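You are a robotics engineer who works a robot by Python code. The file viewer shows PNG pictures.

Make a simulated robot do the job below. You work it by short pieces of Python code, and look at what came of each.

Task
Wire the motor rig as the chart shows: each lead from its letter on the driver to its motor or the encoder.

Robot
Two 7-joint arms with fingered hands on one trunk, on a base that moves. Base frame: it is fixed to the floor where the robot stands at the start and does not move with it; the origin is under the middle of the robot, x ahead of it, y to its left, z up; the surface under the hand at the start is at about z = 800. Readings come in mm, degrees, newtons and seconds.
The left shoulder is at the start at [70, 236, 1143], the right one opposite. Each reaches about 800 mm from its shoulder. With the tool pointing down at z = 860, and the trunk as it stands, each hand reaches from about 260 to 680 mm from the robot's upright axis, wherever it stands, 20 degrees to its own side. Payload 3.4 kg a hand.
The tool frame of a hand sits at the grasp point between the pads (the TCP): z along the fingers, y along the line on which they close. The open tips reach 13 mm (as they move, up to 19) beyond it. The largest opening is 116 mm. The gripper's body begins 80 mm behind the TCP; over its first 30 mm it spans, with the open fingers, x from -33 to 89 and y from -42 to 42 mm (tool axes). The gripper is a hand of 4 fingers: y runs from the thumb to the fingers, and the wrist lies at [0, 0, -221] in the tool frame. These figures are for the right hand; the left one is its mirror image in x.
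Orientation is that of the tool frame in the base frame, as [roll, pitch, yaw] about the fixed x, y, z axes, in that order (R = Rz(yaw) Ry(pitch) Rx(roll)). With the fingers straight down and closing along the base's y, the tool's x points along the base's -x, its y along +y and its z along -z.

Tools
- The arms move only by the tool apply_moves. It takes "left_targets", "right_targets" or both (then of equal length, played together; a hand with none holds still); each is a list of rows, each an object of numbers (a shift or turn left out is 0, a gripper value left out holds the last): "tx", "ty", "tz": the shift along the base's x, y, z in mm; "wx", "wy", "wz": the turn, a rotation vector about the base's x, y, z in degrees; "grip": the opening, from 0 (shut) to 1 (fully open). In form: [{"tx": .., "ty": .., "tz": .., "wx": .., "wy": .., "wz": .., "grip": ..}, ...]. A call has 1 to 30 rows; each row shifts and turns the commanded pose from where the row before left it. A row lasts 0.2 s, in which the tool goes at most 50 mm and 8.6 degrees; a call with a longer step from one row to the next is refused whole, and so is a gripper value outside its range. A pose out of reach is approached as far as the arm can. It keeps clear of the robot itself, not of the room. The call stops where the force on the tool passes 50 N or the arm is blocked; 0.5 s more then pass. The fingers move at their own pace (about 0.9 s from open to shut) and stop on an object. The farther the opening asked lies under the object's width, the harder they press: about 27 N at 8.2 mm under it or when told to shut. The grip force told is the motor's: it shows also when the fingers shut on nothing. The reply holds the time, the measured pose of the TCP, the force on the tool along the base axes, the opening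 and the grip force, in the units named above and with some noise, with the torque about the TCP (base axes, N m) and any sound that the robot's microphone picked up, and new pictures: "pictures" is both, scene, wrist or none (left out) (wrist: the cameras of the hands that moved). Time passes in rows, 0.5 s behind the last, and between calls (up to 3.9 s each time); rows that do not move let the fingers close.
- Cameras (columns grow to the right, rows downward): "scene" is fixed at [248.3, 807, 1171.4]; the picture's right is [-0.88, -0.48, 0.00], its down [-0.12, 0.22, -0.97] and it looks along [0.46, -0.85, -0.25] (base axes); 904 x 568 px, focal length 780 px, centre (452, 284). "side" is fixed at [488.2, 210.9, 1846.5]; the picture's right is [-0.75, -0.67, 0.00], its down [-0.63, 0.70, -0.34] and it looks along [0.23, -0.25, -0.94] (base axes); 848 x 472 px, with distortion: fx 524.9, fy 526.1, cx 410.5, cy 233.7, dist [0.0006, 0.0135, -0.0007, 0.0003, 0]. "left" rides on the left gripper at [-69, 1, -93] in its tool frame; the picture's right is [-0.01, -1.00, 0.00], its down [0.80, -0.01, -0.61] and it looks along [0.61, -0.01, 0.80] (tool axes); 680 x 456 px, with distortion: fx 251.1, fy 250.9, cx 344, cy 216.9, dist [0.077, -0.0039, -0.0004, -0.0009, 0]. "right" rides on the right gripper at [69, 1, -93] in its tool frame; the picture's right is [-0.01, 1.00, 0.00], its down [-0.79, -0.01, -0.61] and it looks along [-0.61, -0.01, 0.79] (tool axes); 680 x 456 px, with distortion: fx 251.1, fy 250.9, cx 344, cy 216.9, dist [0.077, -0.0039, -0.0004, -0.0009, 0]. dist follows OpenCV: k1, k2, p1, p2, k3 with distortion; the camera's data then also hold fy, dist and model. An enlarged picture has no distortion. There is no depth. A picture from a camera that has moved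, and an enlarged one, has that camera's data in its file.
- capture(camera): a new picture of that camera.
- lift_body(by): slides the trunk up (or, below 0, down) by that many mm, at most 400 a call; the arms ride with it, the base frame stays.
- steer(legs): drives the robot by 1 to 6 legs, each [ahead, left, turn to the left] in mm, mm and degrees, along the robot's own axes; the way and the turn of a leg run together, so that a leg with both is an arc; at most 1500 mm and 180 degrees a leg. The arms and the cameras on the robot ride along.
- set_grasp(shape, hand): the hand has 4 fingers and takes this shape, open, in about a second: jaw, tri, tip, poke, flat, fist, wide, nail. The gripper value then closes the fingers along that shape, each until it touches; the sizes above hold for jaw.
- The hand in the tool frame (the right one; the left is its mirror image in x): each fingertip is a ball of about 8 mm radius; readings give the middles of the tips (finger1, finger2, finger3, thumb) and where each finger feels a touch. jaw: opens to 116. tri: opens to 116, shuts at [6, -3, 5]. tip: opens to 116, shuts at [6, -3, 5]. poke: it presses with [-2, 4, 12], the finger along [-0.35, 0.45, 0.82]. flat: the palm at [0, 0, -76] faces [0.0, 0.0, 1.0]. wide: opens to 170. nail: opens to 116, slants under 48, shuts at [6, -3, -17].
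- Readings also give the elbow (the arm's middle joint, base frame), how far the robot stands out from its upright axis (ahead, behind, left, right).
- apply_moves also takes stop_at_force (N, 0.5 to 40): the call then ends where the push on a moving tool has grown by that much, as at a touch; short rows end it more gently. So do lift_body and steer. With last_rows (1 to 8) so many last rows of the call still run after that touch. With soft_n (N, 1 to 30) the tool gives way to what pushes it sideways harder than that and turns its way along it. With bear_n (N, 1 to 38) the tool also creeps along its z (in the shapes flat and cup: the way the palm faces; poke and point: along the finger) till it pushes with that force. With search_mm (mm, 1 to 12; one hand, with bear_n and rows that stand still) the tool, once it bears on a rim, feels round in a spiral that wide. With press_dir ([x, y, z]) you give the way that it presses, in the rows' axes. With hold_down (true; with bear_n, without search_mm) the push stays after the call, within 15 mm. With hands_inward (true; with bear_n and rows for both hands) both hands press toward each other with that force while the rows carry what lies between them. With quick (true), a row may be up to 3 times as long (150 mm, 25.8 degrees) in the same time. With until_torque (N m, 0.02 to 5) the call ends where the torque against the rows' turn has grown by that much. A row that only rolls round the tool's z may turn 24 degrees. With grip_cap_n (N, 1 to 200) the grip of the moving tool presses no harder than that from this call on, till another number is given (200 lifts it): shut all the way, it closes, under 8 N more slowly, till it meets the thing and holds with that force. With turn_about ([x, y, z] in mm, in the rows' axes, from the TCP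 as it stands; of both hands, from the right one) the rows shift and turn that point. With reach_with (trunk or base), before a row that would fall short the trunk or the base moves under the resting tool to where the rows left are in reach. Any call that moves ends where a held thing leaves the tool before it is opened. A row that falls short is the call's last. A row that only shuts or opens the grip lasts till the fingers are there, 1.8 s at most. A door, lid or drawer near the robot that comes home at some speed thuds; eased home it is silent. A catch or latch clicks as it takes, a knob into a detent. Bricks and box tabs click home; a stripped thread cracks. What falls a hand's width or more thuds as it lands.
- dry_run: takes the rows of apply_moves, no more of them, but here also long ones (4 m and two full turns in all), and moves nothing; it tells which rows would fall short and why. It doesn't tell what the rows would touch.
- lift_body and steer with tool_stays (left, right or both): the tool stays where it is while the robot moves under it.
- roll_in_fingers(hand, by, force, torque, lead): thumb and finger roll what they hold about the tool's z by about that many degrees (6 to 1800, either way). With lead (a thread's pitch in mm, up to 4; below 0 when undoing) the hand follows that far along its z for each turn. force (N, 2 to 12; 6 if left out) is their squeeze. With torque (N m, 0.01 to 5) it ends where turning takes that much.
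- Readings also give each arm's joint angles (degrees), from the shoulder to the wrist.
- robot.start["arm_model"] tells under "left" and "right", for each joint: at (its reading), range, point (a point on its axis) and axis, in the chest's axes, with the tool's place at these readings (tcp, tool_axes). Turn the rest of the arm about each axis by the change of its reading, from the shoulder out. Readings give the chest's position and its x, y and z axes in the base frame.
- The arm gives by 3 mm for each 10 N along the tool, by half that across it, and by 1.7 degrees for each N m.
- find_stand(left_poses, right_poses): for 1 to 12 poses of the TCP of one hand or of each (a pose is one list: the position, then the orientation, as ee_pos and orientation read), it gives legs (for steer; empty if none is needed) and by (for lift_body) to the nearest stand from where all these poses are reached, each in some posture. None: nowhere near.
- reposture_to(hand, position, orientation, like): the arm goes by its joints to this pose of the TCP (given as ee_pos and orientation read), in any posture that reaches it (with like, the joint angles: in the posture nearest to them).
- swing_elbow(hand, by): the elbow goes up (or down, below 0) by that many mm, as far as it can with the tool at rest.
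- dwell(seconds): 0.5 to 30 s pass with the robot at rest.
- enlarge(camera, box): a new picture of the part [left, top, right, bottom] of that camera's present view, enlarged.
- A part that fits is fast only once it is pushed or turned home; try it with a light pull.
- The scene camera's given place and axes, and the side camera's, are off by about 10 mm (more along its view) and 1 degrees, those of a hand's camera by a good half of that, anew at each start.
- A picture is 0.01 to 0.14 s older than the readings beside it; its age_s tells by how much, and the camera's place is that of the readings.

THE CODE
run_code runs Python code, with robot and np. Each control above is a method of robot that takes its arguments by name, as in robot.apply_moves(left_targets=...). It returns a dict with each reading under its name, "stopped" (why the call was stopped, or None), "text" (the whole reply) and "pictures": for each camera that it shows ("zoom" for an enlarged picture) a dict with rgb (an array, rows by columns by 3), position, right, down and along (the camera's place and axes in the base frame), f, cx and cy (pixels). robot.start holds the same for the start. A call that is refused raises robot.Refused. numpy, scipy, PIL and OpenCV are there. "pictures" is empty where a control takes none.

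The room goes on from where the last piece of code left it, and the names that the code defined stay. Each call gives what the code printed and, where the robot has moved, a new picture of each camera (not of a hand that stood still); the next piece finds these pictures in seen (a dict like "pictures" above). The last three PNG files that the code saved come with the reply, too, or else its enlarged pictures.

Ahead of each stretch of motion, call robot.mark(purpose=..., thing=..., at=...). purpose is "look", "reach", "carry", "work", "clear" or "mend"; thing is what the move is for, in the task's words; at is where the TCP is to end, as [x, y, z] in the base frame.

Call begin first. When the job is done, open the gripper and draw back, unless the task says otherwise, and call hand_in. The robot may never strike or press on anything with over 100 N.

Request:
begin()

```text
The code runs in /workdir/runs/start0.
clock: 0.0
left_ee_pos: [545.6, 211.7, 1076.2]
left_orientation: [-180.0, -0.1, 180.0]
left_force: [-0.7, 0.4, 0.3]
left_moment: [0.01, 0.02, -0.02]
left_width: 116.1
left_grip_force: 0.1
left_shape: jaw
left_fingertips: [[-19.7, 66.2, 4.8], [18.6, 66.2, 4.3], [19.5, -65.6, 4.8], [-18.2, -66.6, 4.7]]
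left_joint angles: [94.3, 33.6, -67.2, 73.5, -93.9, 115.0, -50.2]
left_elbow: [312.1, 367.4, 1175.1]
right_ee_pos: [433.3, -194.2, 1094.5]
right_orientation: [-179.9, -0.1, 180.0]
right_force: [0.9, -0.3, 0.3]
right_moment: [0.03, -0.02, 0.0]
right_width: 116.0
right_grip_force: 0.2
right_shape: jaw
right_fingertips: [[19.1, 66.2, 5.3], [-18.9, 65.6, 5.1], [-19.2, -66.0, 5.8], [19.6, -66.0, 4.1]]
right_joint angles: [97.7, 47.1, -67.9, 104.1, -77.3, 115.2, 150.8]
right_elbow: [272.5, -420.4, 1182.5]
trunk travel left (down, up): [-650.0, 290.0]
robot x, y, heading: [1.6, 1.9, 0.1]
stands out: [640.0, 263.0, 440.0, 491.0]
chest position: [3.0, 0.6, 1142.8]
chest axes: [[1.0, 0.0, -0.0031], [0.0, 1.0, 0.0001], [0.0031, -0.0001, 1.0]]
at 0 s; pictures: scene, right, left, side
```

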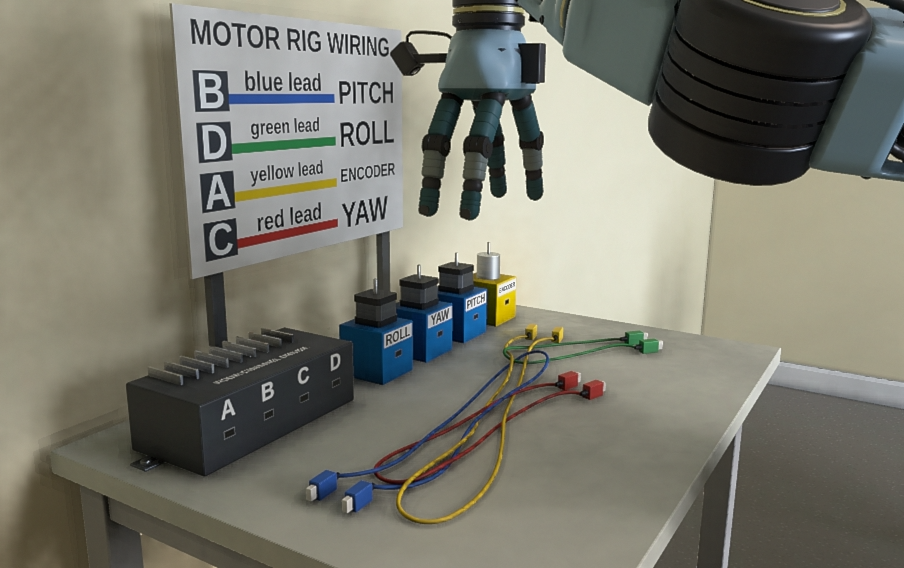

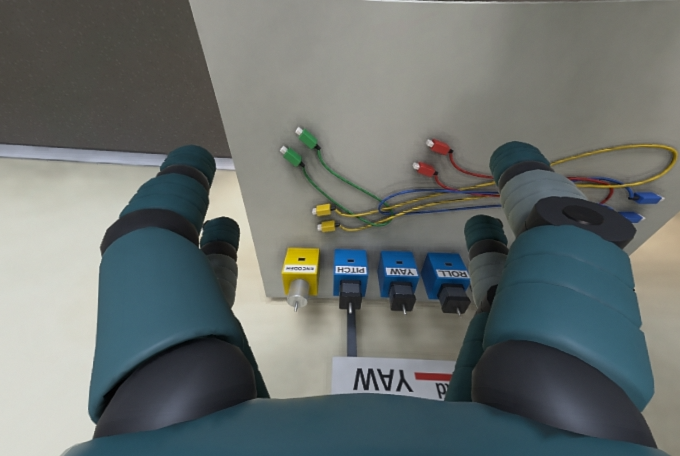

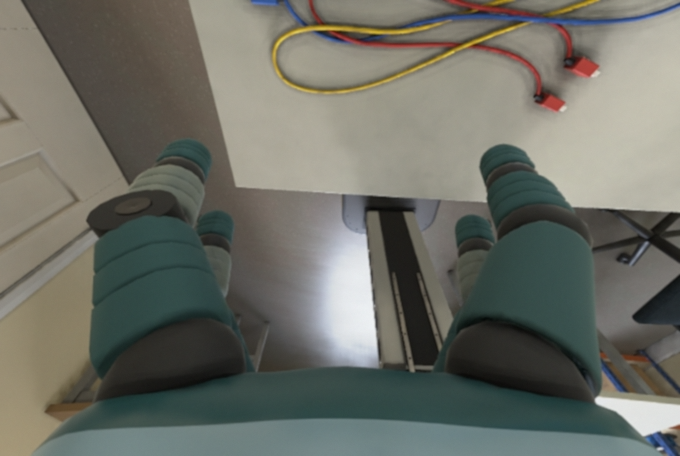

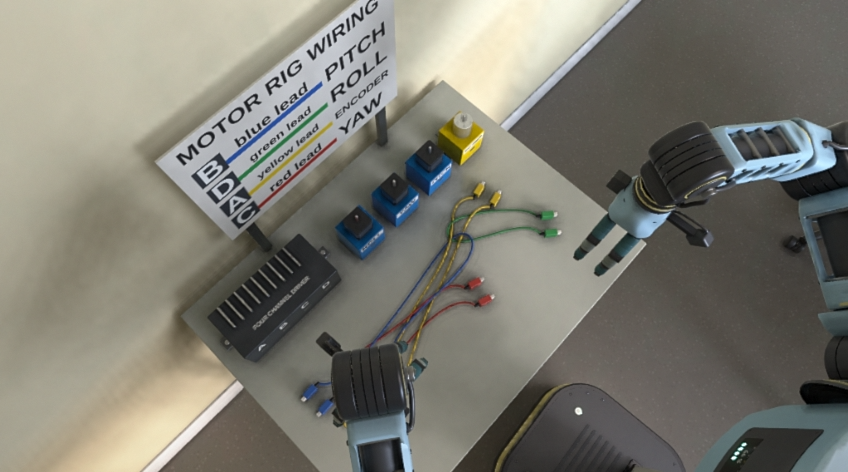

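```python
import numpy as np, cv2
from PIL import Image
print(robot.start.keys())
for k,v in robot.start['pictures'].items():
    print(k,{a:(b if a!='rgb' else b.shape) for a,b in v.items()})
print(robot.start['arm_model'])
def save(p,name):
    Image.fromarray(np.asarray(p['rgb']).astype(np.uint8)).save(name)
Z={}
Z['s1']=robot.enlarge(camera='scene',box=[280,440,440,540])['pictures']['zoom']; save(Z['s1'],'a.png')
Z['s2']=robot.enlarge(camera='scene',box=[190,330,380,460])['pictures']['zoom']; save(Z['s2'],'b.png')
Z['s3']=robot.enlarge(camera='scene',box=[490,300,690,425])['pictures']['zoom']; save(Z['s3'],'c.png')
print({a:(b if a!='rgb' else b.shape) for a,b in Z['s1'].items()})
```

```text
dict_keys(['stopped', 'text', 'clock', 'left_ee_pos', 'left_orientation', 'left_force', 'left_moment', 'left_width', 'left_grip_force', 'left_shape', 'left_fingertips', 'left_joint angles', 'left_elbow', 'right_ee_pos', 'right_orientation', 'right_force', 'right_moment', 'right_width', 'right_grip_force', 'right_shape', 'right_fingertips', 'right_joint angles', 'right_elbow', 'trunk travel left (down, up)', 'robot x, y, heading', 'stands out', 'chest position', 'chest axes', 'pictures', 'arm_model'])
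scene {'position': array([ 248.3,  807. , 1171.4]), 'right': array([-0.8773, -0.48  ,  0.    ]), 'down': array([-0.1192,  0.2179, -0.9687]), 'along': array([ 0.4649, -0.8498, -0.2484]), 'f': 780.3, 'cx': 452.0, 'cy': 284.0, 'age_s': 0.115, 'rgb': (568, 904, 3)}
right {'position': array([ 362.4, -193.5, 1185.3]), 'right': array([ 0.0095,  1.    , -0.001 ]), 'down': array([ 0.7958, -0.007 ,  0.6055]), 'along': array([ 0.6055, -0.0066, -0.7958]), 'f': 251.1, 'cx': 344.0, 'cy': 216.9, 'fy': 250.9, 'dist': array([ 0.077 , -0.0039, -0.0004, -0.0009,  0.    ]), 'model': 'radial', 'age_s': 0.032, 'rgb': (456, 680, 3)}
left {'position': array([ 613.4,  210.9, 1168.6]), 'right': array([ 0.0083, -1.    , -0.0012]), 'down': array([-0.7935, -0.0074,  0.6086]), 'along': array([-0.6086, -0.0042, -0.7935]), 'f': 251.1, 'cx': 344.0, 'cy': 216.9, 'fy': 250.9, 'dist': array([ 0.077 , -0.0039, -0.0004, -0.0009,  0.    ]), 'model': 'radial', 'age_s': 0.023, 'rgb': (456, 680, 3)}
side {'position': array([ 488.2,  210.9, 1846.5]), 'right': array([-0.7454, -0.6667,  0.    ]), 'down': array([-0.6268,  0.7008, -0.3404]), 'along': array([ 0.2269, -0.2537, -0.9403]), 'f': 524.9, 'cx': 410.5, 'cy': 233.7, 'fy': 526.1, 'dist': array([ 0.0006,  0.0135, -0.0007,  0.0003,  0.    ]), 'model': 'radial', 'age_s': 0.058, 'rgb': (472, 848, 3)}
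{'left': {'at': [94.27, 33.59, -67.22, 73.52, -93.94, 115.02, -50.25], 'range': [[-66.0, 170.0], [-23.0, 147.0], [-147.0, 147.0], [2.0, 144.0], [-164.0, 164.0], [-115.0, 115.0], [-172.0, 172.0]], 'point': [[66.4, 169.3, 0.3], [66.4, 236.2, 0.3], [134.5, 281.6, 5.6], [307.3, 365.5, 30.1], [393.6, 330.7, 69.9], [537.0, 211.1, 157.9], [537.3, 211.1, 102.9]], 'axis': [[0.0, -1.0, 0.0001], [-0.0776, 0.0001, 0.997], [-0.8305, -0.5533, -0.0646], [0.2852, -0.3227, -0.9025], [-0.6945, 0.5794, -0.4266], [0.6394, 0.7688, 0.0033], [-0.0053, 0.0001, 1.0]], 'slides': [False, False, False, False, False, False, False], 'tcp': [538.1, 211.1, -63.5], 'tool_axes': [[-1.0, 0.0, -0.0053], [0.0, 1.0, -0.0001], [0.0053, -0.0001, -1.0]]}, 'right': {'at': [97.68, 47.13, -67.94, 104.11, -77.28, 115.21, 150.84], 'range': [[-66.0, 170.0], [-23.0, 147.0], [-147.0, 147.0], [2.0, 144.0], [-164.0, 164.0], [-115.0, 115.0], [-172.0, 172.0]], 'point': [[66.4, -169.1, 0.3], [66.4, -236.0, 0.3], [121.7, -296.1, 8.0], [268.5, -418.3, 39.1], [334.2, -357.6, 86.5], [424.7, -194.5, 174.9], [425.0, -194.5, 119.9]], 'axis': [[0.0, -1.0, 0.0001], [0.1368, -0.0001, -0.9906], [0.6739, -0.7329, 0.0931], [-0.3994, -0.2554, 0.8805], [0.4385, 0.7902, 0.4281], [-0.8733, 0.4872, -0.0048], [0.0054, -0.0002, -1.0]], 'slides': [False, False, False, False, False, False, False], 'tcp': [425.9, -194.5, -46.5], 'tool_axes': [[-1.0, 0.0, -0.0054], [0.0, 1.0, -0.0002], [0.0054, -0.0002, -1.0]]}}
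{'position': array([ 248.3,  807. , 1171.4]), 'right': array([-0.8773, -0.48  ,  0.    ]), 'down': array([-0.1192,  0.2179, -0.9687]), 'along': array([ 0.4649, -0.8498, -0.2484]), 'f': 4408.6, 'cx': 971.8, 'cy': -879.9, 'age_s': 0.115, 'rgb': (568, 904, 3)}
at 0 s; pictures: a.png, b.png, c.png
```

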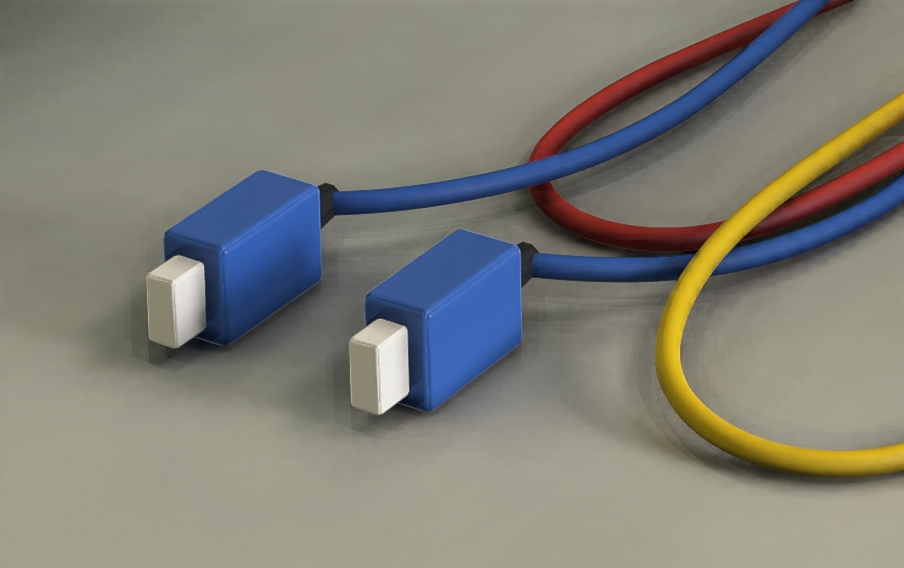

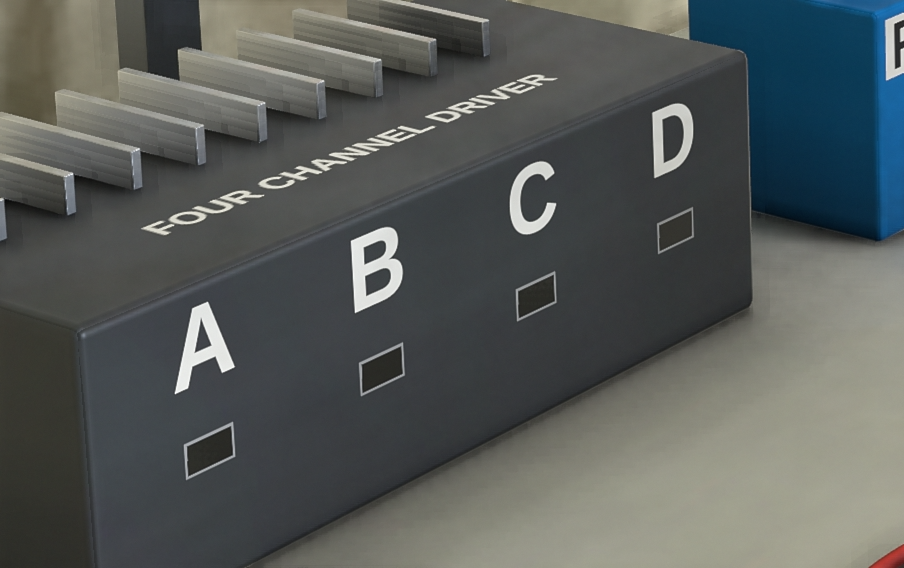

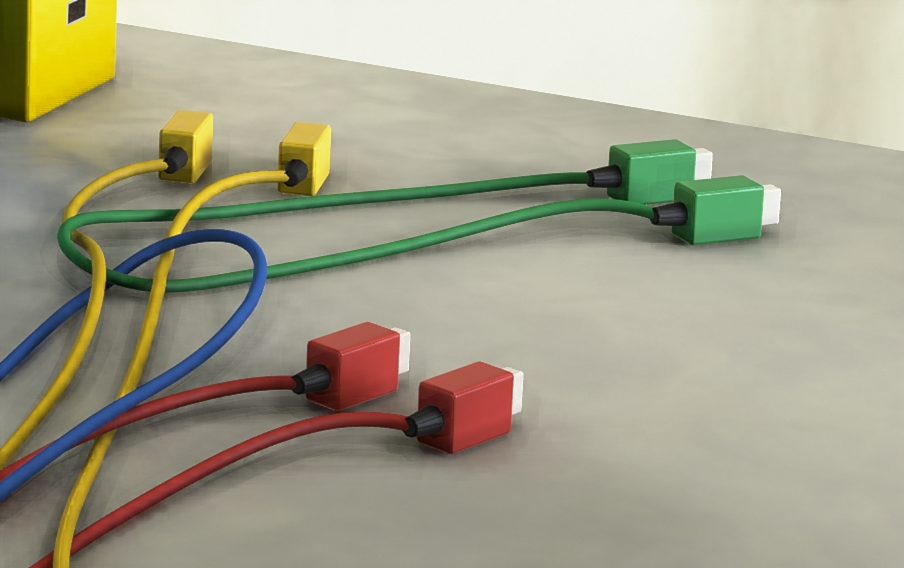

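```python
def zoom(cam,box,name,key=None):
    p=robot.enlarge(camera=cam,box=box)['pictures']['zoom']; save(p,name)
    if key: Z[key]=p
    return p
zoom('scene',[335,240,535,390],'a.png','s4')
zoom('side',[330,100,580,320],'b.png','d1')
zoom('right',[260,110,480,320],'c.png','r1')
```

```text
at 0 s; pictures: a.png, b.png, c.png
```

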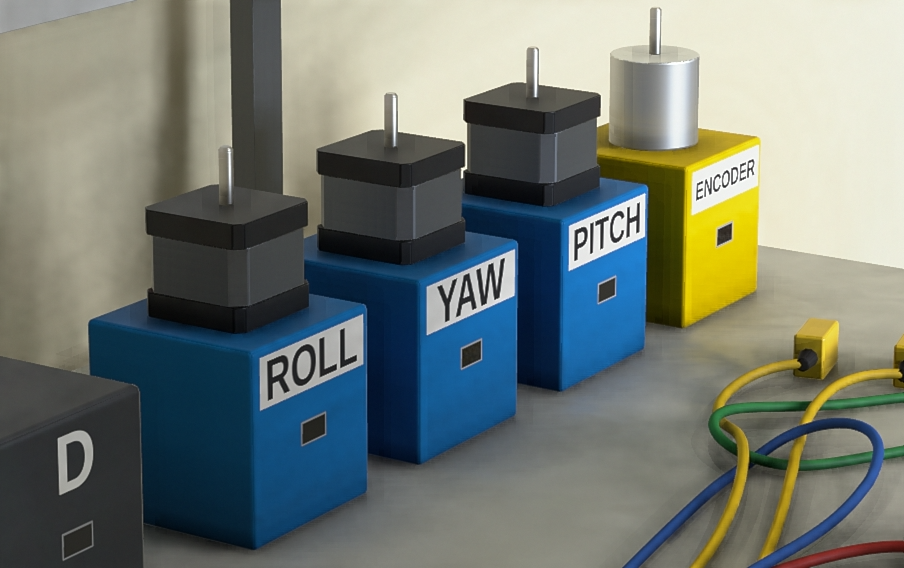

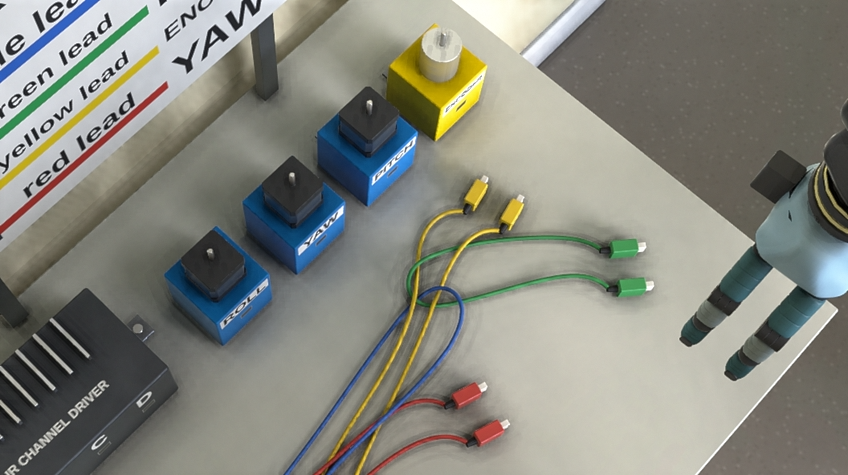

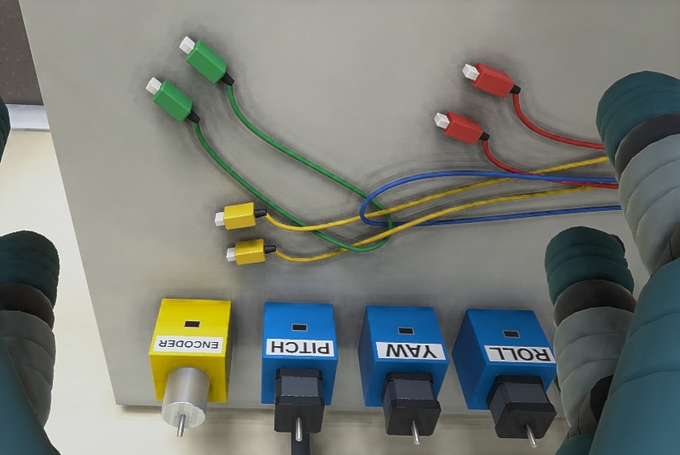

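```python
def ray(p,u,v):
    f=p['f']; fy=p.get('fy',f)
    if 'dist' in p and p['dist'] is not None:
        K=np.array([[f,0,p['cx']],[0,fy,p['cy']],[0,0,1]])
        x,y=cv2.undistortPoints(np.array([[[u,v]]],float),K,np.array(p['dist'],float))[0,0]
    else:
        x=(u-p['cx'])/f; y=(v-p['cy'])/fy
    d=np.array(p['along'])+x*np.array(p['right'])+y*np.array(p['down'])
    return np.array(p['position'],float), d/np.linalg.norm(d)
def onz(p,u,v,z):
    o,d=ray(p,u,v); return o+d*(z-o[2])/d[2]
def onx(p,u,v,x):
    o,d=ray(p,u,v); return o+d*(x-o[0])/d[0]
def proj(p,X):
    X=np.atleast_2d(np.array(X,float))-np.array(p['position'])
    c=np.stack([X@p['right'],X@p['down'],X@p['along']],1)
    f=p['f']; fy=p.get('fy',f)
    K=np.array([[f,0,p['cx']],[0,fy,p['cy']],[0,0,1]])
    d=np.array(p['dist'],float) if p.get('dist') is not None else np.zeros(5)
    return cv2.projectPoints(c,np.zeros(3),np.zeros(3),K,d)[0][:,0]
def tri(obs):
    A=np.zeros((3,3)); b=np.zeros(3); R=[]
    for p,u,v in obs:
        o,d=ray(p,u,v); M=np.eye(3)-np.outer(d,d); A+=M; b+=M@o; R.append((o,M))
    X=np.linalg.solve(A,b)
    return X,[round(float(np.linalg.norm(M@(X-o))),1) for o,M in R]
np.set_printoptions(precision=1,suppress=True,linewidth=150)
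zoom('right',[265,115,345,175],'a.png','r_green')
zoom('right',[400,130,470,185],'b.png','r_red')
zoom('left',[510,40,620,120],'c.png','l_red')
```

```text
at 0 s; pictures: a.png, b.png, c.png
```

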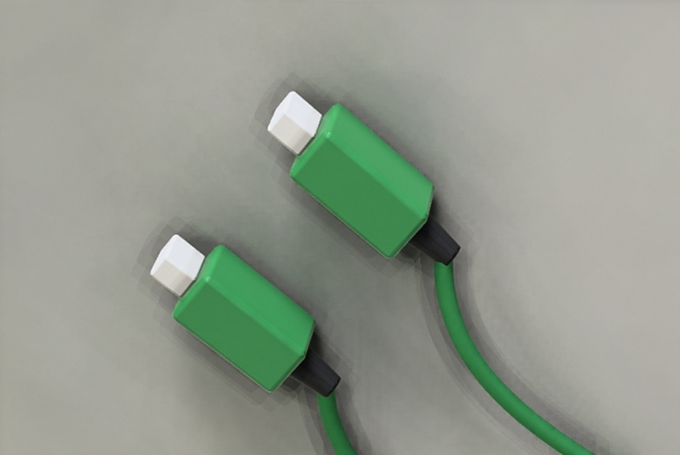

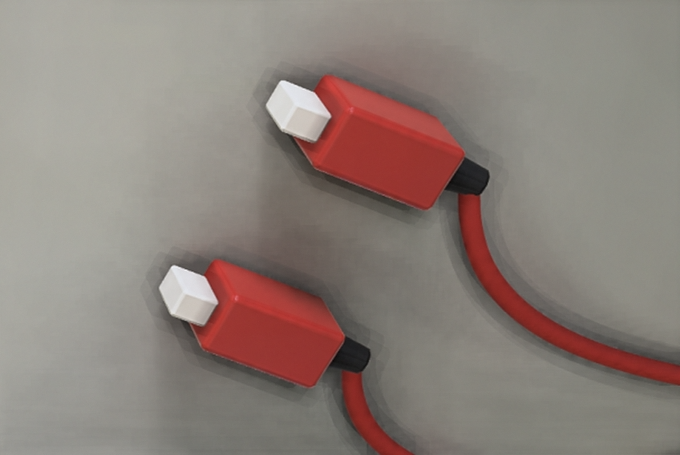

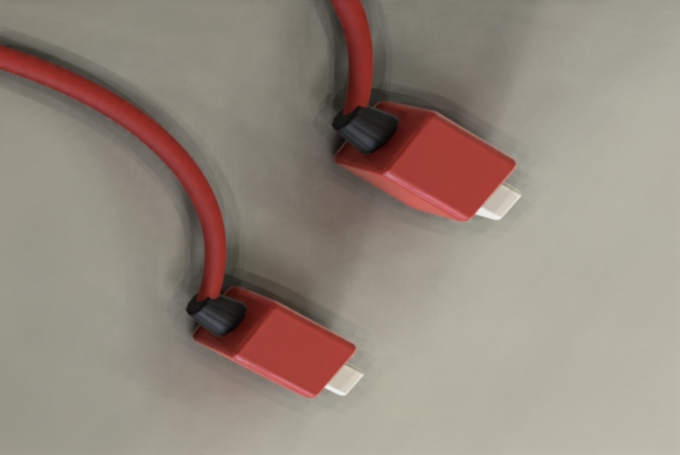

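```python
S=robot.start['pictures']
# motor sockets
for n,a,b in [('roll',(314,428),(511,334)),('yaw',(471,354),(405,330)),('pitch',(606,290),(299,327)),('enc',(724,235),(192,324))]:
    print(n,tri([(Z['s4'],*a),(Z['r1'],*b)]))
print('enc side',tri([(Z['s4'],724,235),(Z['d1'],461,107),(Z['r1'],192,324)]))
# shaft tips
for n,a,b,c in [('roll',(226,147),(533,443),(211,251)),('yaw',(391,94),(417,441),(292,176)),('pitch',(532,48),(298,438),(369,103)),('enc',(655,9),(180,433),(443,33))]:
    print(n,tri([(Z['s4'],*a),(Z['r1'],*b),(Z['d1'],*c)]),tri([(Z['s4'],*a),(Z['r1'],*b)]))
zoom('side',[200,230,350,370],'a.png','d_drv')
zoom('side',[455,265,505,315],'b.png','d_red')
zoom('side',[285,365,355,425],'c.png','d_blue')
```

```text
roll (array([756.1,  14.5, 836. ]), [4.7, 4.7])
yaw (array([751.6, -84.8, 834.5]), [4.8, 4.8])
pitch (array([ 747.1, -183.9,  833.7]), [4.4, 4.4])
enc (array([ 742.5, -283.3,  832.7]), [3.9, 3.9])
enc side (array([ 753.8, -292.4,  829. ]), [4.8, 10.5, 11.2])
roll (array([799.3,   8.5, 927.1]), [4.2, 11.1, 9.7]) (array([790.9,  12.1, 927.5]), [5.5, 5.5])
yaw (array([795.6, -91.1, 926.3]), [4.5, 10.7, 9.9]) (array([786.2, -86.4, 927.1]), [4.7, 4.7])
pitch (array([ 793.2, -192.7,  924.4]), [5.4, 10.8, 10.1]) (array([ 782.2, -186.3,  926. ]), [4.4, 4.4])
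enc (array([ 790.6, -295. ,  921.8]), [6.6, 12.1, 10.9]) (array([ 776.8, -284.8,  924.6]), [4.7, 4.7])
at 0 s; pictures: a.png, b.png, c.png
```

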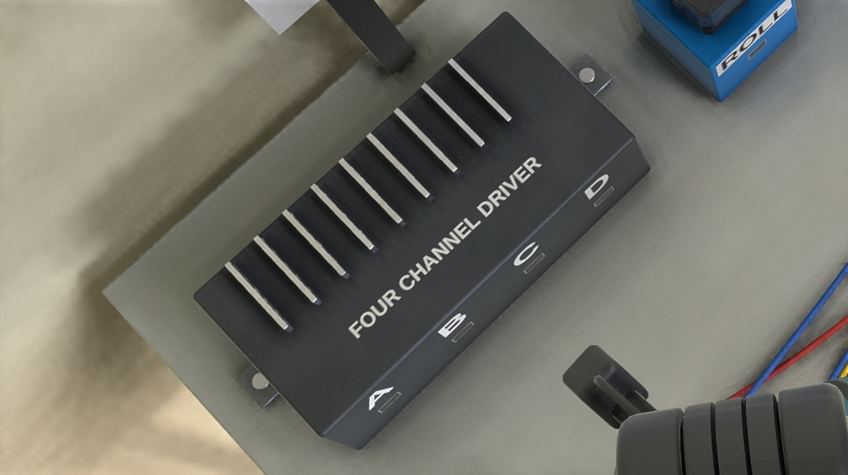

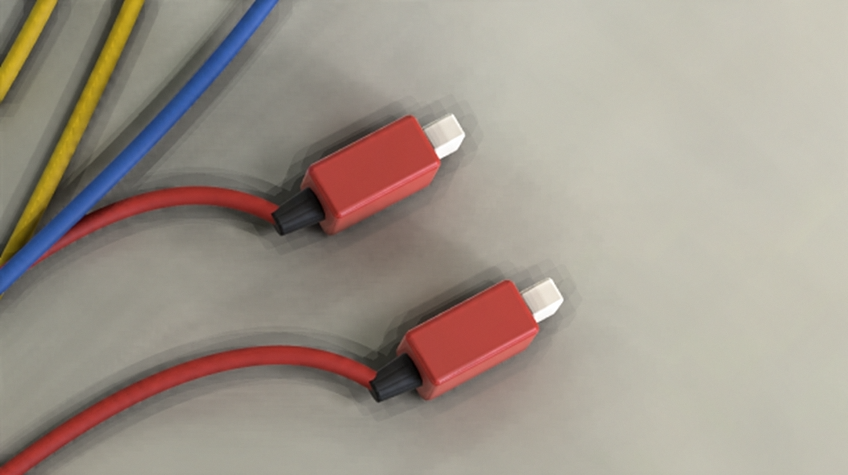

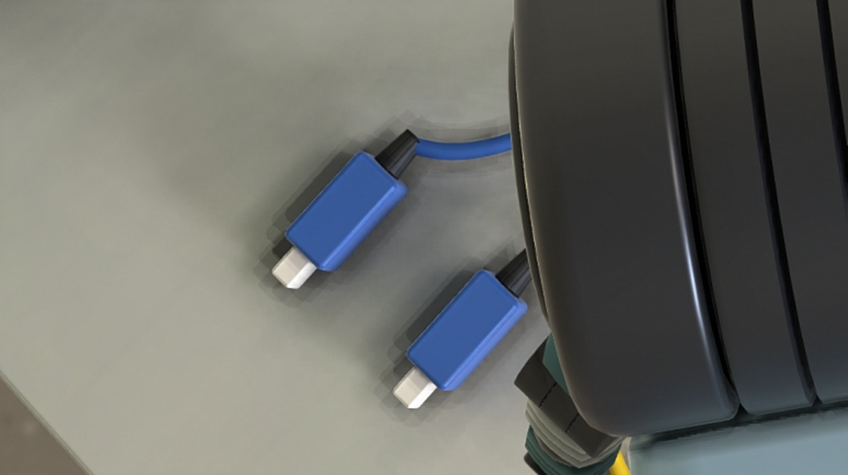

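```python
zoom('scene',[215,405,285,449],'a.png','sAB')
zoom('scene',[385,318,455,362],'b.png','sRY')
zoom('right',[285,250,410,272],'c.png','rS')
```

```text
at 0 s; pictures: a.png, b.png, c.png
```

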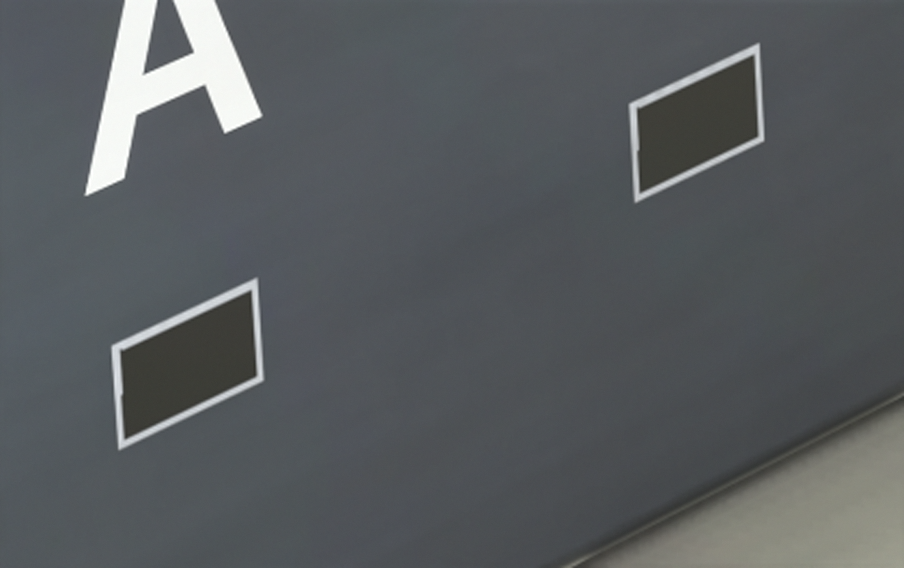

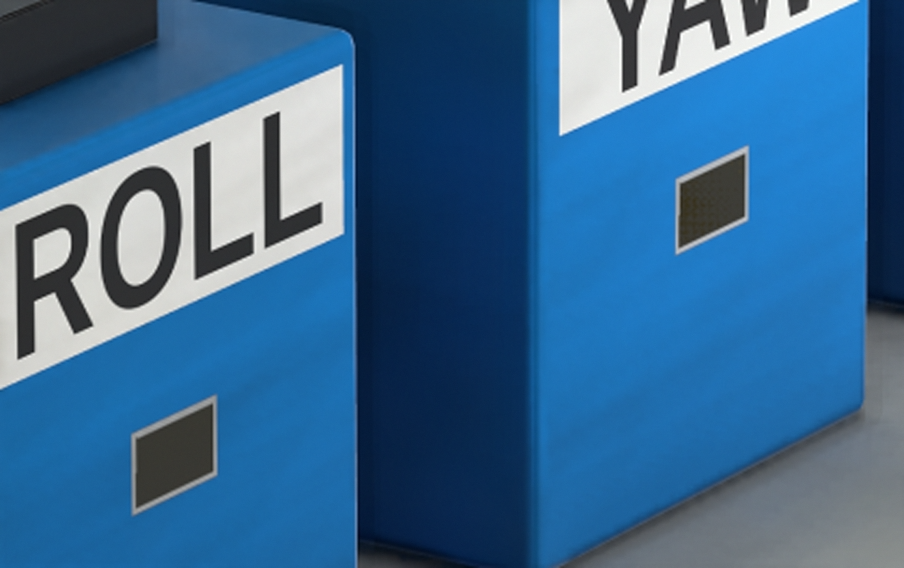

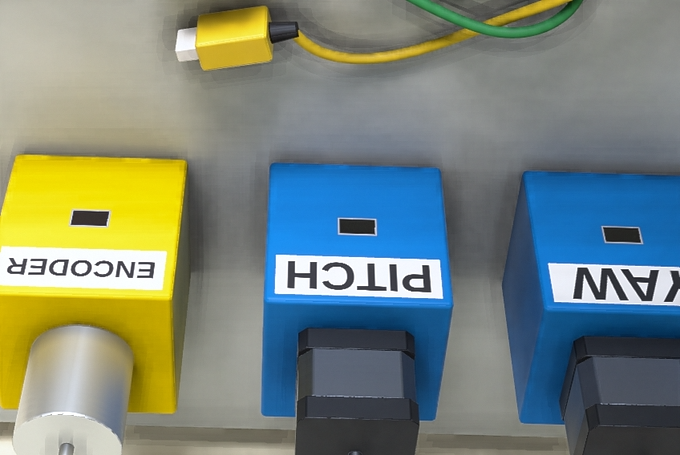

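```python
from scipy.spatial.transform import Rotation as Rot
from scipy.optimize import least_squares
from scipy.spatial import ConvexHull
MOUNT={'left':np.array([-69,1,-93.]),'right':np.array([69,1,-93.])}
CAL={c:np.zeros(6) for c in ['scene','side','left','right']}
def axes(p):
    M=np.array([p['right'],p['down'],p['along']],float).T
    U,_,Vt=np.linalg.svd(M); return U@Vt
def cal(p,cam,c=None):
    c=CAL[cam] if c is None else c
    M=axes(p); q=dict(p)
    q['position']=np.array(p['position'],float)+M@c[:3]
    M2=M@Rot.from_rotvec(np.radians(c[3:])).as_matrix()
    q['right'],q['down'],q['along']=M2.T
    return q
def pj(p,X):
    if p.get('dist') is not None: return proj(p,X)
    X=np.atleast_2d(X)-p['position']; z=X@p['along']
    return np.stack([p['cx']+p['f']*(X@p['right'])/z,p['cy']+p['f']*(X@p['down'])/z],1)
HUE={'red':(0,12),'green':(66,18),'blue':(110,12),'yellow':(25,8)}
def cmask(rgb,col):
    h=cv2.cvtColor(np.asarray(rgb).astype(np.uint8),cv2.COLOR_RGB2HSV).astype(int)
    h0,dh=HUE[col]; d=np.abs((h[...,0]-h0+90)%180-90)
    return ((d<=dh)&(h[...,1]>(100 if col!='yellow' else 130))&(h[...,2]>45)).astype(np.uint8)
def zoom_at(cam,X,half_mm,base):
    p=cal(base,cam); uv=proj(p,X)[0]; d=(np.array(X)-p['position'])@p['along']
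    H,W=np.asarray(base['rgb']).shape[:2]
    hh=half_mm*p['f']/d; hw=hh*W/H
    box=[uv[0]-hw,uv[1]-hh,uv[0]+hw,uv[1]+hh]
    box=[max(0,box[0]),max(0,box[1]),min(W,box[2]),min(H,box[3])]
    return robot.enlarge(camera=cam,box=[float(round(b)) for b in box])['pictures']['zoom']
def body_contour(p,col,uv,rpx):
    m=cmask(p['rgb'],col)
    k=max(3,int(rpx*6.5))|1
    mo=cv2.morphologyEx(m,cv2.MORPH_OPEN,cv2.getStructuringElement(cv2.MORPH_ELLIPSE,(k,k)))
    n,lab,st,cen=cv2.connectedComponentsWithStats(mo)
    i=1+np.argmin([np.linalg.norm(cen[j]-uv) for j in range(1,n)])
    k2=max(3,int(rpx*3))|1
    mm=(m&cv2.dilate((lab==i).astype(np.uint8),np.ones((k2,k2),np.uint8)))
    c=max(cv2.findContours(mm,cv2.RETR_EXTERNAL,cv2.CHAIN_APPROX_NONE)[0],key=len)[:,0].astype(float)
    return c,cen[i]
# rough plug centres from pixel picks in the full pictures
PIX={'g1':dict(scene=(634,338),side=(548,215),right=(292,156)),'g2':dict(scene=(649,346),side=(551,233),right=(308,139)),
'y1':dict(scene=(531,332),side=(479,189),right=(327,226)),'y2':dict(scene=(557,335),side=(495,199),right=(323,210)),
'r1':dict(scene=(568,381),side=(473,284),right=(426,169),left=(582,67)),'r2':dict(scene=(593,390),side=(485,301),right=(440,147),left=(551,103)),
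'b1':dict(scene=(323,485),side=(310,392)),'b2':dict(scene=(358,496),side=(325,406),right=(648,197))}
COL={'g':'green','y':'yellow','r':'red','b':'blue'}
OBS0=[]; tiles=[]
for n,d in PIX.items():
    print(n,tri([(S[c],*uv) for c,uv in d.items()]))
    for c,uv in d.items():
        X=onz(S[c],*uv,808)
        p=zoom_at(c,X,28,S[c]); u=pj(p,X)[0]; r=p['f']/((X-p['position'])@p['along'])
        con,cen=body_contour(p,COL[n[0]],u,r)
        OBS0.append((n,c,p,con[::max(1,len(con)//80)],r))
        im=np.array(p['rgb']).astype(np.uint8).copy()
        cv2.polylines(im,[con.astype(np.int32)],True,(255,0,255),2)
        tiles.append(cv2.resize(im,(320,200)))
while len(tiles)%5: tiles.append(np.zeros_like(tiles[0]))
Image.fromarray(np.vstack([np.hstack(tiles[i:i+5]) for i in range(0,len(tiles),5)])).save('a.png')
```

```text
g1 (array([ 539.9, -287.8,  805.1]), [1.4, 12.3, 13.1])
g2 (array([ 510.4, -258.4,  807.4]), [0.9, 12.3, 12.2])
y1 (array([ 686.8, -238.5,  804.8]), [3.5, 12.1, 12.6])
y2 (array([ 646.5, -243.5,  805.2]), [3.1, 11.6, 11.8])
r1 (array([561.8, -67.2, 810.3]), [0.9, 10.9, 11.2, 0.7])
r2 (array([523.7, -54.4, 811. ]), [0.5, 10.1, 10.6, 1.1])
b1 (array([666.1, 294.2, 813.6]), [1.6, 1.6])
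b2 (array([620.8, 296.9, 813.6]), [2.7, 8.3, 10.5])
at 0 s; pictures: a.png
```

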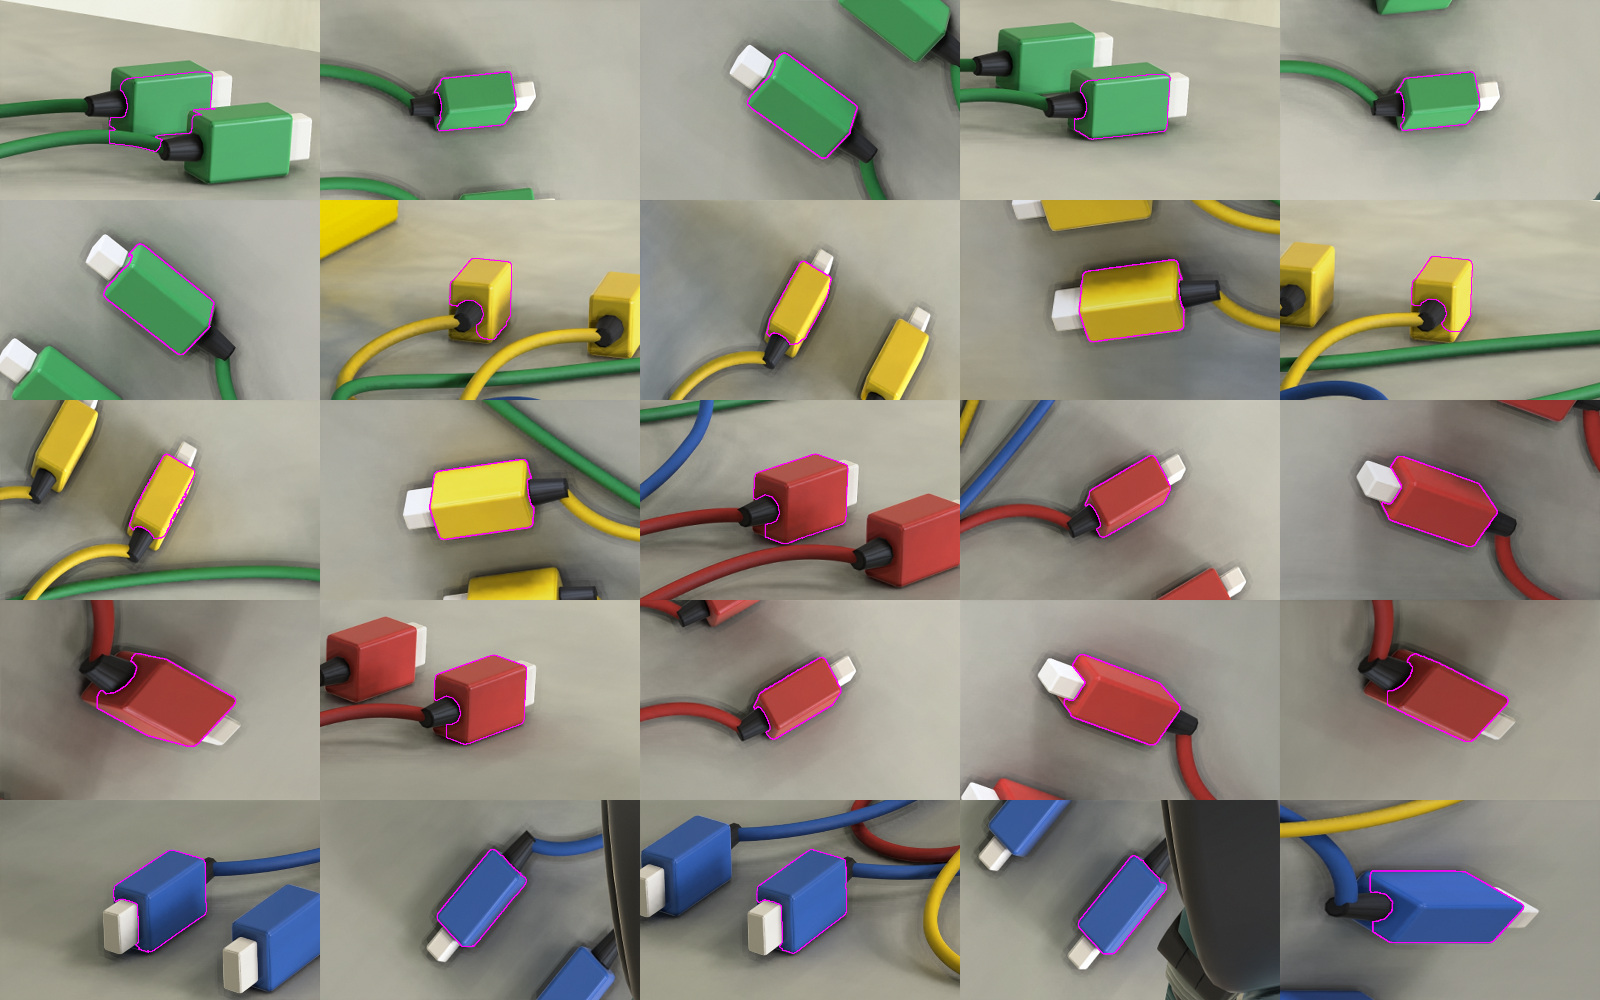

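```python
import itertools
SG=np.array(list(itertools.product([-1,1],repeat=3)),float)
_d=np.array([v for v in itertools.product([0,1],repeat=3) if any(v)],float); _d/=np.linalg.norm(_d,axis=1)[:,None]
def rbox(dims,r=1.0):
    h=np.array(dims)/2-r
    return np.concatenate([SG*h+SG*d*r for d in _d])
def hull2(uv):
    H=ConvexHull(uv); return uv[H.vertices],H.equations
def sdist(uv,pts):
    _,E=hull2(uv); return (pts@E[:,:2].T+E[:,2]).max(1)
def Rz(a): return Rot.from_euler('z',a,degrees=True).as_matrix()
def Rx(a): return Rot.from_euler('x',a,degrees=True).as_matrix()
def Ry(a): return Rot.from_euler('y',a,degrees=True).as_matrix()
PTS={ 'sROLL':[('scene','s4',314,428),('right','r1',511,334)],'sYAW':[('scene','s4',471,354),('right','r1',405,330)],
'sPITCH':[('scene','s4',606,290),('right','r1',299,327)],'sENC':[('scene','s4',724,235),('right','r1',192,324),('side','d1',461,107)],
'tROLL':[('scene','s4',226,148),('right','r1',533,444),('side','d1',211,251)],'tYAW':[('scene','s4',391,95),('right','r1',417,442),('side','d1',292,176)],
'tPITCH':[('scene','s4',532,49),('right','r1',298,439),('side','d1',369,103)],'tENC':[('scene','s4',655,10),('right','r1',180,434),('side','d1',443,33)],
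'sA':[('scene','s2',209.5,450.5),('side','d_drv',389,403)],'sB':[('scene','s2',381.5,369.5),('side','d_drv',462,332)],
'sC':[('scene','s2',535.5,296),('side','d_drv',534,264)],'sD':[('scene','s2',675.5,230.5),('side','d_drv',603,197)]}
names=list(PIX); pn=list(PTS); cams=['scene','side','left','right']
yaw0={'g1':-140,'g2':-140,'y1':-80,'y2':-80,'r1':-115,'r2':-115,'b1':95,'b2':95}
x0=np.concatenate([np.zeros(24),[30,14,20,798],np.concatenate([[*tri([(S[c],*uv) for c,uv in PIX[n].items()])[0][:2],yaw0[n]] for n in names]),
   np.concatenate([tri([(Z[k],u,v) for c,k,u,v in PTS[n]])[0] for n in pn])])
SIG={'scene':[7,7,12,.6,.6,.6],'side':[7,7,12,.6,.6,.6],'left':[3,3,4,.35,.35,.35],'right':[3,3,4,.35,.35,.35]}
def res(x,fs):
    C={c:x[6*i:6*i+6] for i,c in enumerate(cams)}; L,W,H,zt=x[24:28]; out=[]
    B=rbox([L,W,H])
    for n,c,p,con,r in OBS0:
        if n=='g1' and c=='scene': continue
        i=28+3*names.index(n); X=B@Rz(x[i+2]).T+[x[i],x[i+1],zt+H/2]
        e=sdist(pj(cal(p,c,C[c]),X),con)/r
        out.append(np.sign(e)*np.sqrt(2*np.log1p(0.5*(e/fs)**2))*0.7)
    P=x[52:].reshape(-1,3)
    for j,n in enumerate(pn):
        for c,k,u,v in PTS[n]:
            out.append((pj(cal(Z[k],c,C[c]),P[j])[0]-[u,v])/1.0)
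    zs=[P[j,2] for j,n in enumerate(pn) if n[0]=='s']; out.append((np.array(zs[:4])-np.mean(zs[:4]))/0.3); out.append((np.array(zs[4:])-np.mean(zs[4:]))/0.3)
    for c in cams: out.append(C[c]/SIG[c])
    return np.concatenate(out)
x=x0
for fs in [20,5,1,0.3]:
    s=least_squares(res,x,args=(fs,),max_nfev=25); x=s.x; print(fs,s.cost)
for i,c in enumerate(cams): CAL[c]=x[6*i:6*i+6].copy(); print(c,np.round(CAL[c],2).tolist())
print('dims,zt',x[24:28])
PL={n:x[28+3*i:31+3*i].copy() for i,n in enumerate(names)}
for n in names: print(n,PL[n])
PT={n:x[52+3*j:55+3*j].copy() for j,n in enumerate(pn)}
for n in pn: print(n,PT[n],[ (pj(cal(Z[k],c),PT[n])[0]-[u,v]).round(1).tolist() for c,k,u,v in PTS[n]])
tiles=[]
for n,c,p,con,r in OBS0:
    X=rbox(x[24:27])@Rz(PL[n][2]).T+[*PL[n][:2],x[27]+x[26]/2]
    im=np.array(p['rgb']).astype(np.uint8).copy()
    cv2.polylines(im,[hull2(pj(cal(p,c),X))[0].round().astype(np.int32)],True,(255,0,255),2)
    tiles.append(cv2.resize(im,(320,200),interpolation=cv2.INTER_AREA))
Image.fromarray(np.vstack([np.hstack(tiles[i:i+5]) for i in range(0,len(tiles),5)])).save('a.png')
```

```text
20 10.613024012532312
5 37.602457821662746
1 279.66601549852714
0.3 708.6596831154487
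scene [-4.94, 9.27, 1.61, 0.44, 0.32, -0.39]
side [-1.21, 5.9, 13.93, -0.32, 0.41, 0.91]
left [-1.2, 3.59, 0.58, -0.16, 0.25, -0.22]
right [-2.55, 2.78, 1.66, -0.59, -0.21, 0.05]
dims,zt [ 24.9  12.5  17.2 802.3]
g1 [ 535.9 -280.7 -133.6]
g2 [ 507.  -253.2 -133.6]
y1 [ 679.1 -232.   -80.2]
y2 [ 640.  -238.8  -80.1]
r1 [ 559.7  -67.3 -111.7]
r2 [ 522.6  -53.  -111.6]
b1 [662.2 295.1  89.2]
b2 [622.4 295.8  89. ]
sROLL [761.2   9.5 835.6] [[-0.1, 0.4], [-0.4, -0.2]]
sYAW [756.  -89.6 835.4] [[0.2, 0.0], [0.2, 0.6]]
sPITCH [ 750.8 -188.7  835.4] [[0.1, -0.0], [0.2, 0.4]]
sENC [ 744.9 -287.2  835.4] [[0.4, -0.2], [0.7, -0.3], [-0.5, -0.8]]
tROLL [796.1   7.5 928. ] [[0.6, 0.6], [0.4, 1.1], [-0.8, -0.5]]
tYAW [790.4 -90.8 928.1] [[0.3, 0.2], [0.5, -0.1], [-0.5, -0.8]]
tPITCH [ 785.7 -190.4  928. ] [[0.3, 0.2], [0.8, 0.0], [0.0, -1.0]]
tENC [ 780.2 -289.4  927.5] [[0.2, 0.6], [-0.1, 1.3], [0.1, 0.3]]
sA [776.4 293.5 835.6] [[0.0, 0.1], [-0.1, -0.1]]
sB [773.7 240.  835.5] [[-0.1, -0.2], [0.1, 0.2]]
sC [770.7 186.6 835.6] [[0.2, 0.1], [-0.5, -0.2]]
sD [767.6 133.  835.6] [[-0.2, 0.0], [0.4, 0.0]]
at 0 s; pictures: a.png
```

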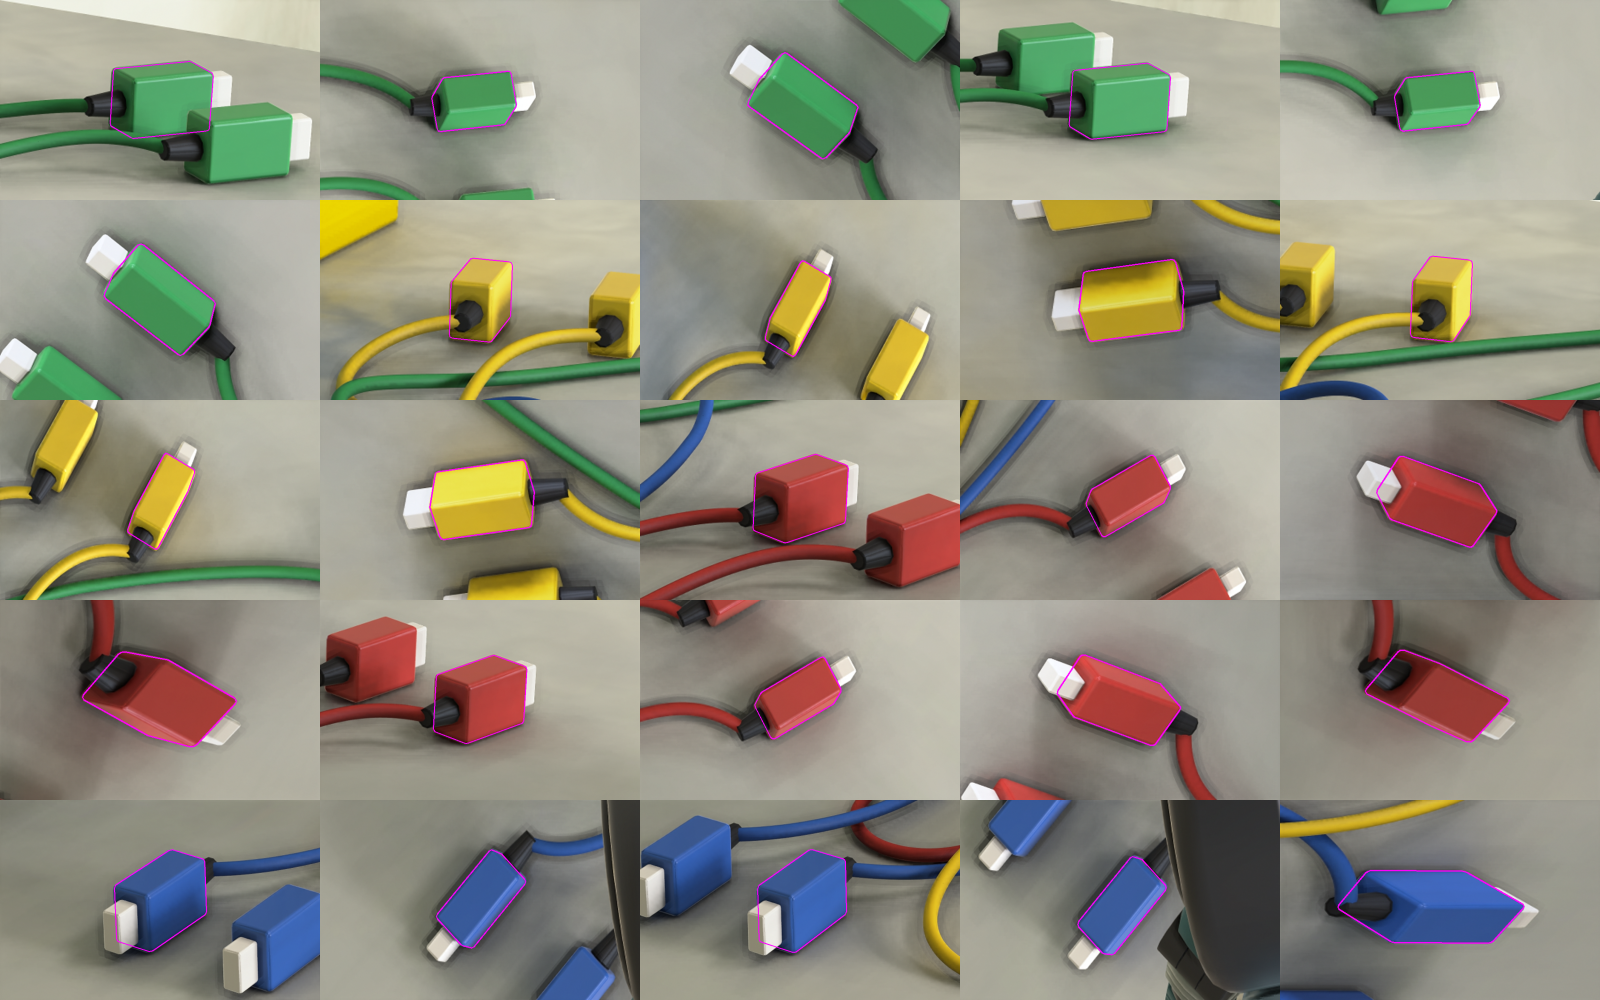

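```python
def onplane(p,u,v,P0,n):
    o,d=ray(p,u,v); return o+d*((np.array(P0)-o)@n)/(d@n)
p=cal(Z['s1'],'scene'); R=Rz(PL['b2'][2]); c=np.array([*PL['b2'][:2],802.3+8.6])
for L in [19,20,21]:
    print(L,[(R.T@(onplane(p,u,v,c+R[:,0]*L,R[:,0])-c)).round(1).tolist() for u,v in [(349,337),(379,345),(381,416),(351,406)]])
print([(R.T@(onplane(p,u,v,c+R[:,0]*12.5,R[:,0])-c)).round(1).tolist() for u,v in [(408,326),(410,393)]])
R=Rz(-3.1)
for k,n,pts in [('sAB','sA',[(111,346),(258,277),(264,380),(119,451),(121,350),(252,289),(258,377),(125,440)]),('sRY','sROLL',[(131,433),(217,395),(218,474),(133,516),(136,436),(213,402),(214,472),(137,508)])]:
    p=cal(Z[k],'scene')
    print(n,[(R.T@(onplane(p,u,v,PT[n],R[:,0])-PT[n]))[1:].round(1).tolist() for u,v in pts])
p=cal(Z['s4'],'scene')
print('roll box',[(R.T@(onplane(p,u,v,PT['sROLL'],R[:,0])-PT['sROLL']))[1:].round(1).tolist() for u,v in [(253,549),(367,494),(251,350),(365,303)]])
p=cal(S['side'],'side')
print('table',[onz(p,u,v,802) for u,v in [(182,316),(443,80),(647,243),(448,470),(320,470)]])
p=cal(S['scene'],'scene')
print('chart',[onplane(p,u,v,[880,0,0],R[:,0]) for u,v in [(171,2),(192,278),(403,228),(400,30)]])
p=cal(S['side'],'side')
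print('chart',[onplane(p,u,v,[880,0,0],R[:,0]) for u,v in [(156,162),(233,238),(397,98)]])
zoom('scene',[380,0,600,230],'a.png')
zoom('side',[560,110,760,290],'b.png')
zoom('scene',[290,320,680,540],'c.png')
```

```text
19 [[19.0, -4.2, 4.8], [19.0, 1.5, 5.0], [19.0, 1.5, -7.1], [19.0, -4.2, -7.1]]
20 [[20.0, -3.4, 5.5], [20.0, 2.3, 5.7], [20.0, 2.3, -6.4], [20.0, -3.4, -6.3]]
21 [[21.0, -2.7, 6.2], [21.0, 3.1, 6.4], [21.0, 3.1, -5.6], [21.0, -2.7, -5.6]]
[[12.5, 2.2, 5.3], [12.5, 2.3, -6.2]]
sA [[7.2, 4.2], [-7.4, 4.2], [-7.4, -4.3], [7.1, -4.4], [6.3, 3.5], [-6.8, 3.5], [-6.8, -3.8], [6.5, -3.7]]
sROLL [[7.4, 4.3], [-7.3, 4.0], [-7.3, -4.3], [7.2, -4.4], [6.5, 3.7], [-6.6, 3.5], [-6.7, -3.9], [6.5, -3.8]]
roll box [[35.1, -31.8], [-31.4, -33.2], [34.7, 36.8], [-30.7, 36.4]]
table [array([955.2, 358.7, 802. ]), array([ 916.8, -401.1,  802. ]), array([ 343.5, -370. ,  802. ]), array([382.4, 230.2, 802. ]), array([556.3, 380.3, 802. ])]
chart [array([ 891.9,  220.2, 1245.3]), array([891.9, 219.6, 961.9]), array([ 870.4, -177.9,  959.7]), array([ 870.6, -174.1, 1244.3])]
chart [array([ 890.4,  191.4, 1292.2]), array([ 890.2,  188.6, 1021.8]), array([ 869.6, -192.8, 1008.9])]
at 0 s; pictures: a.png, b.png, c.png
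```

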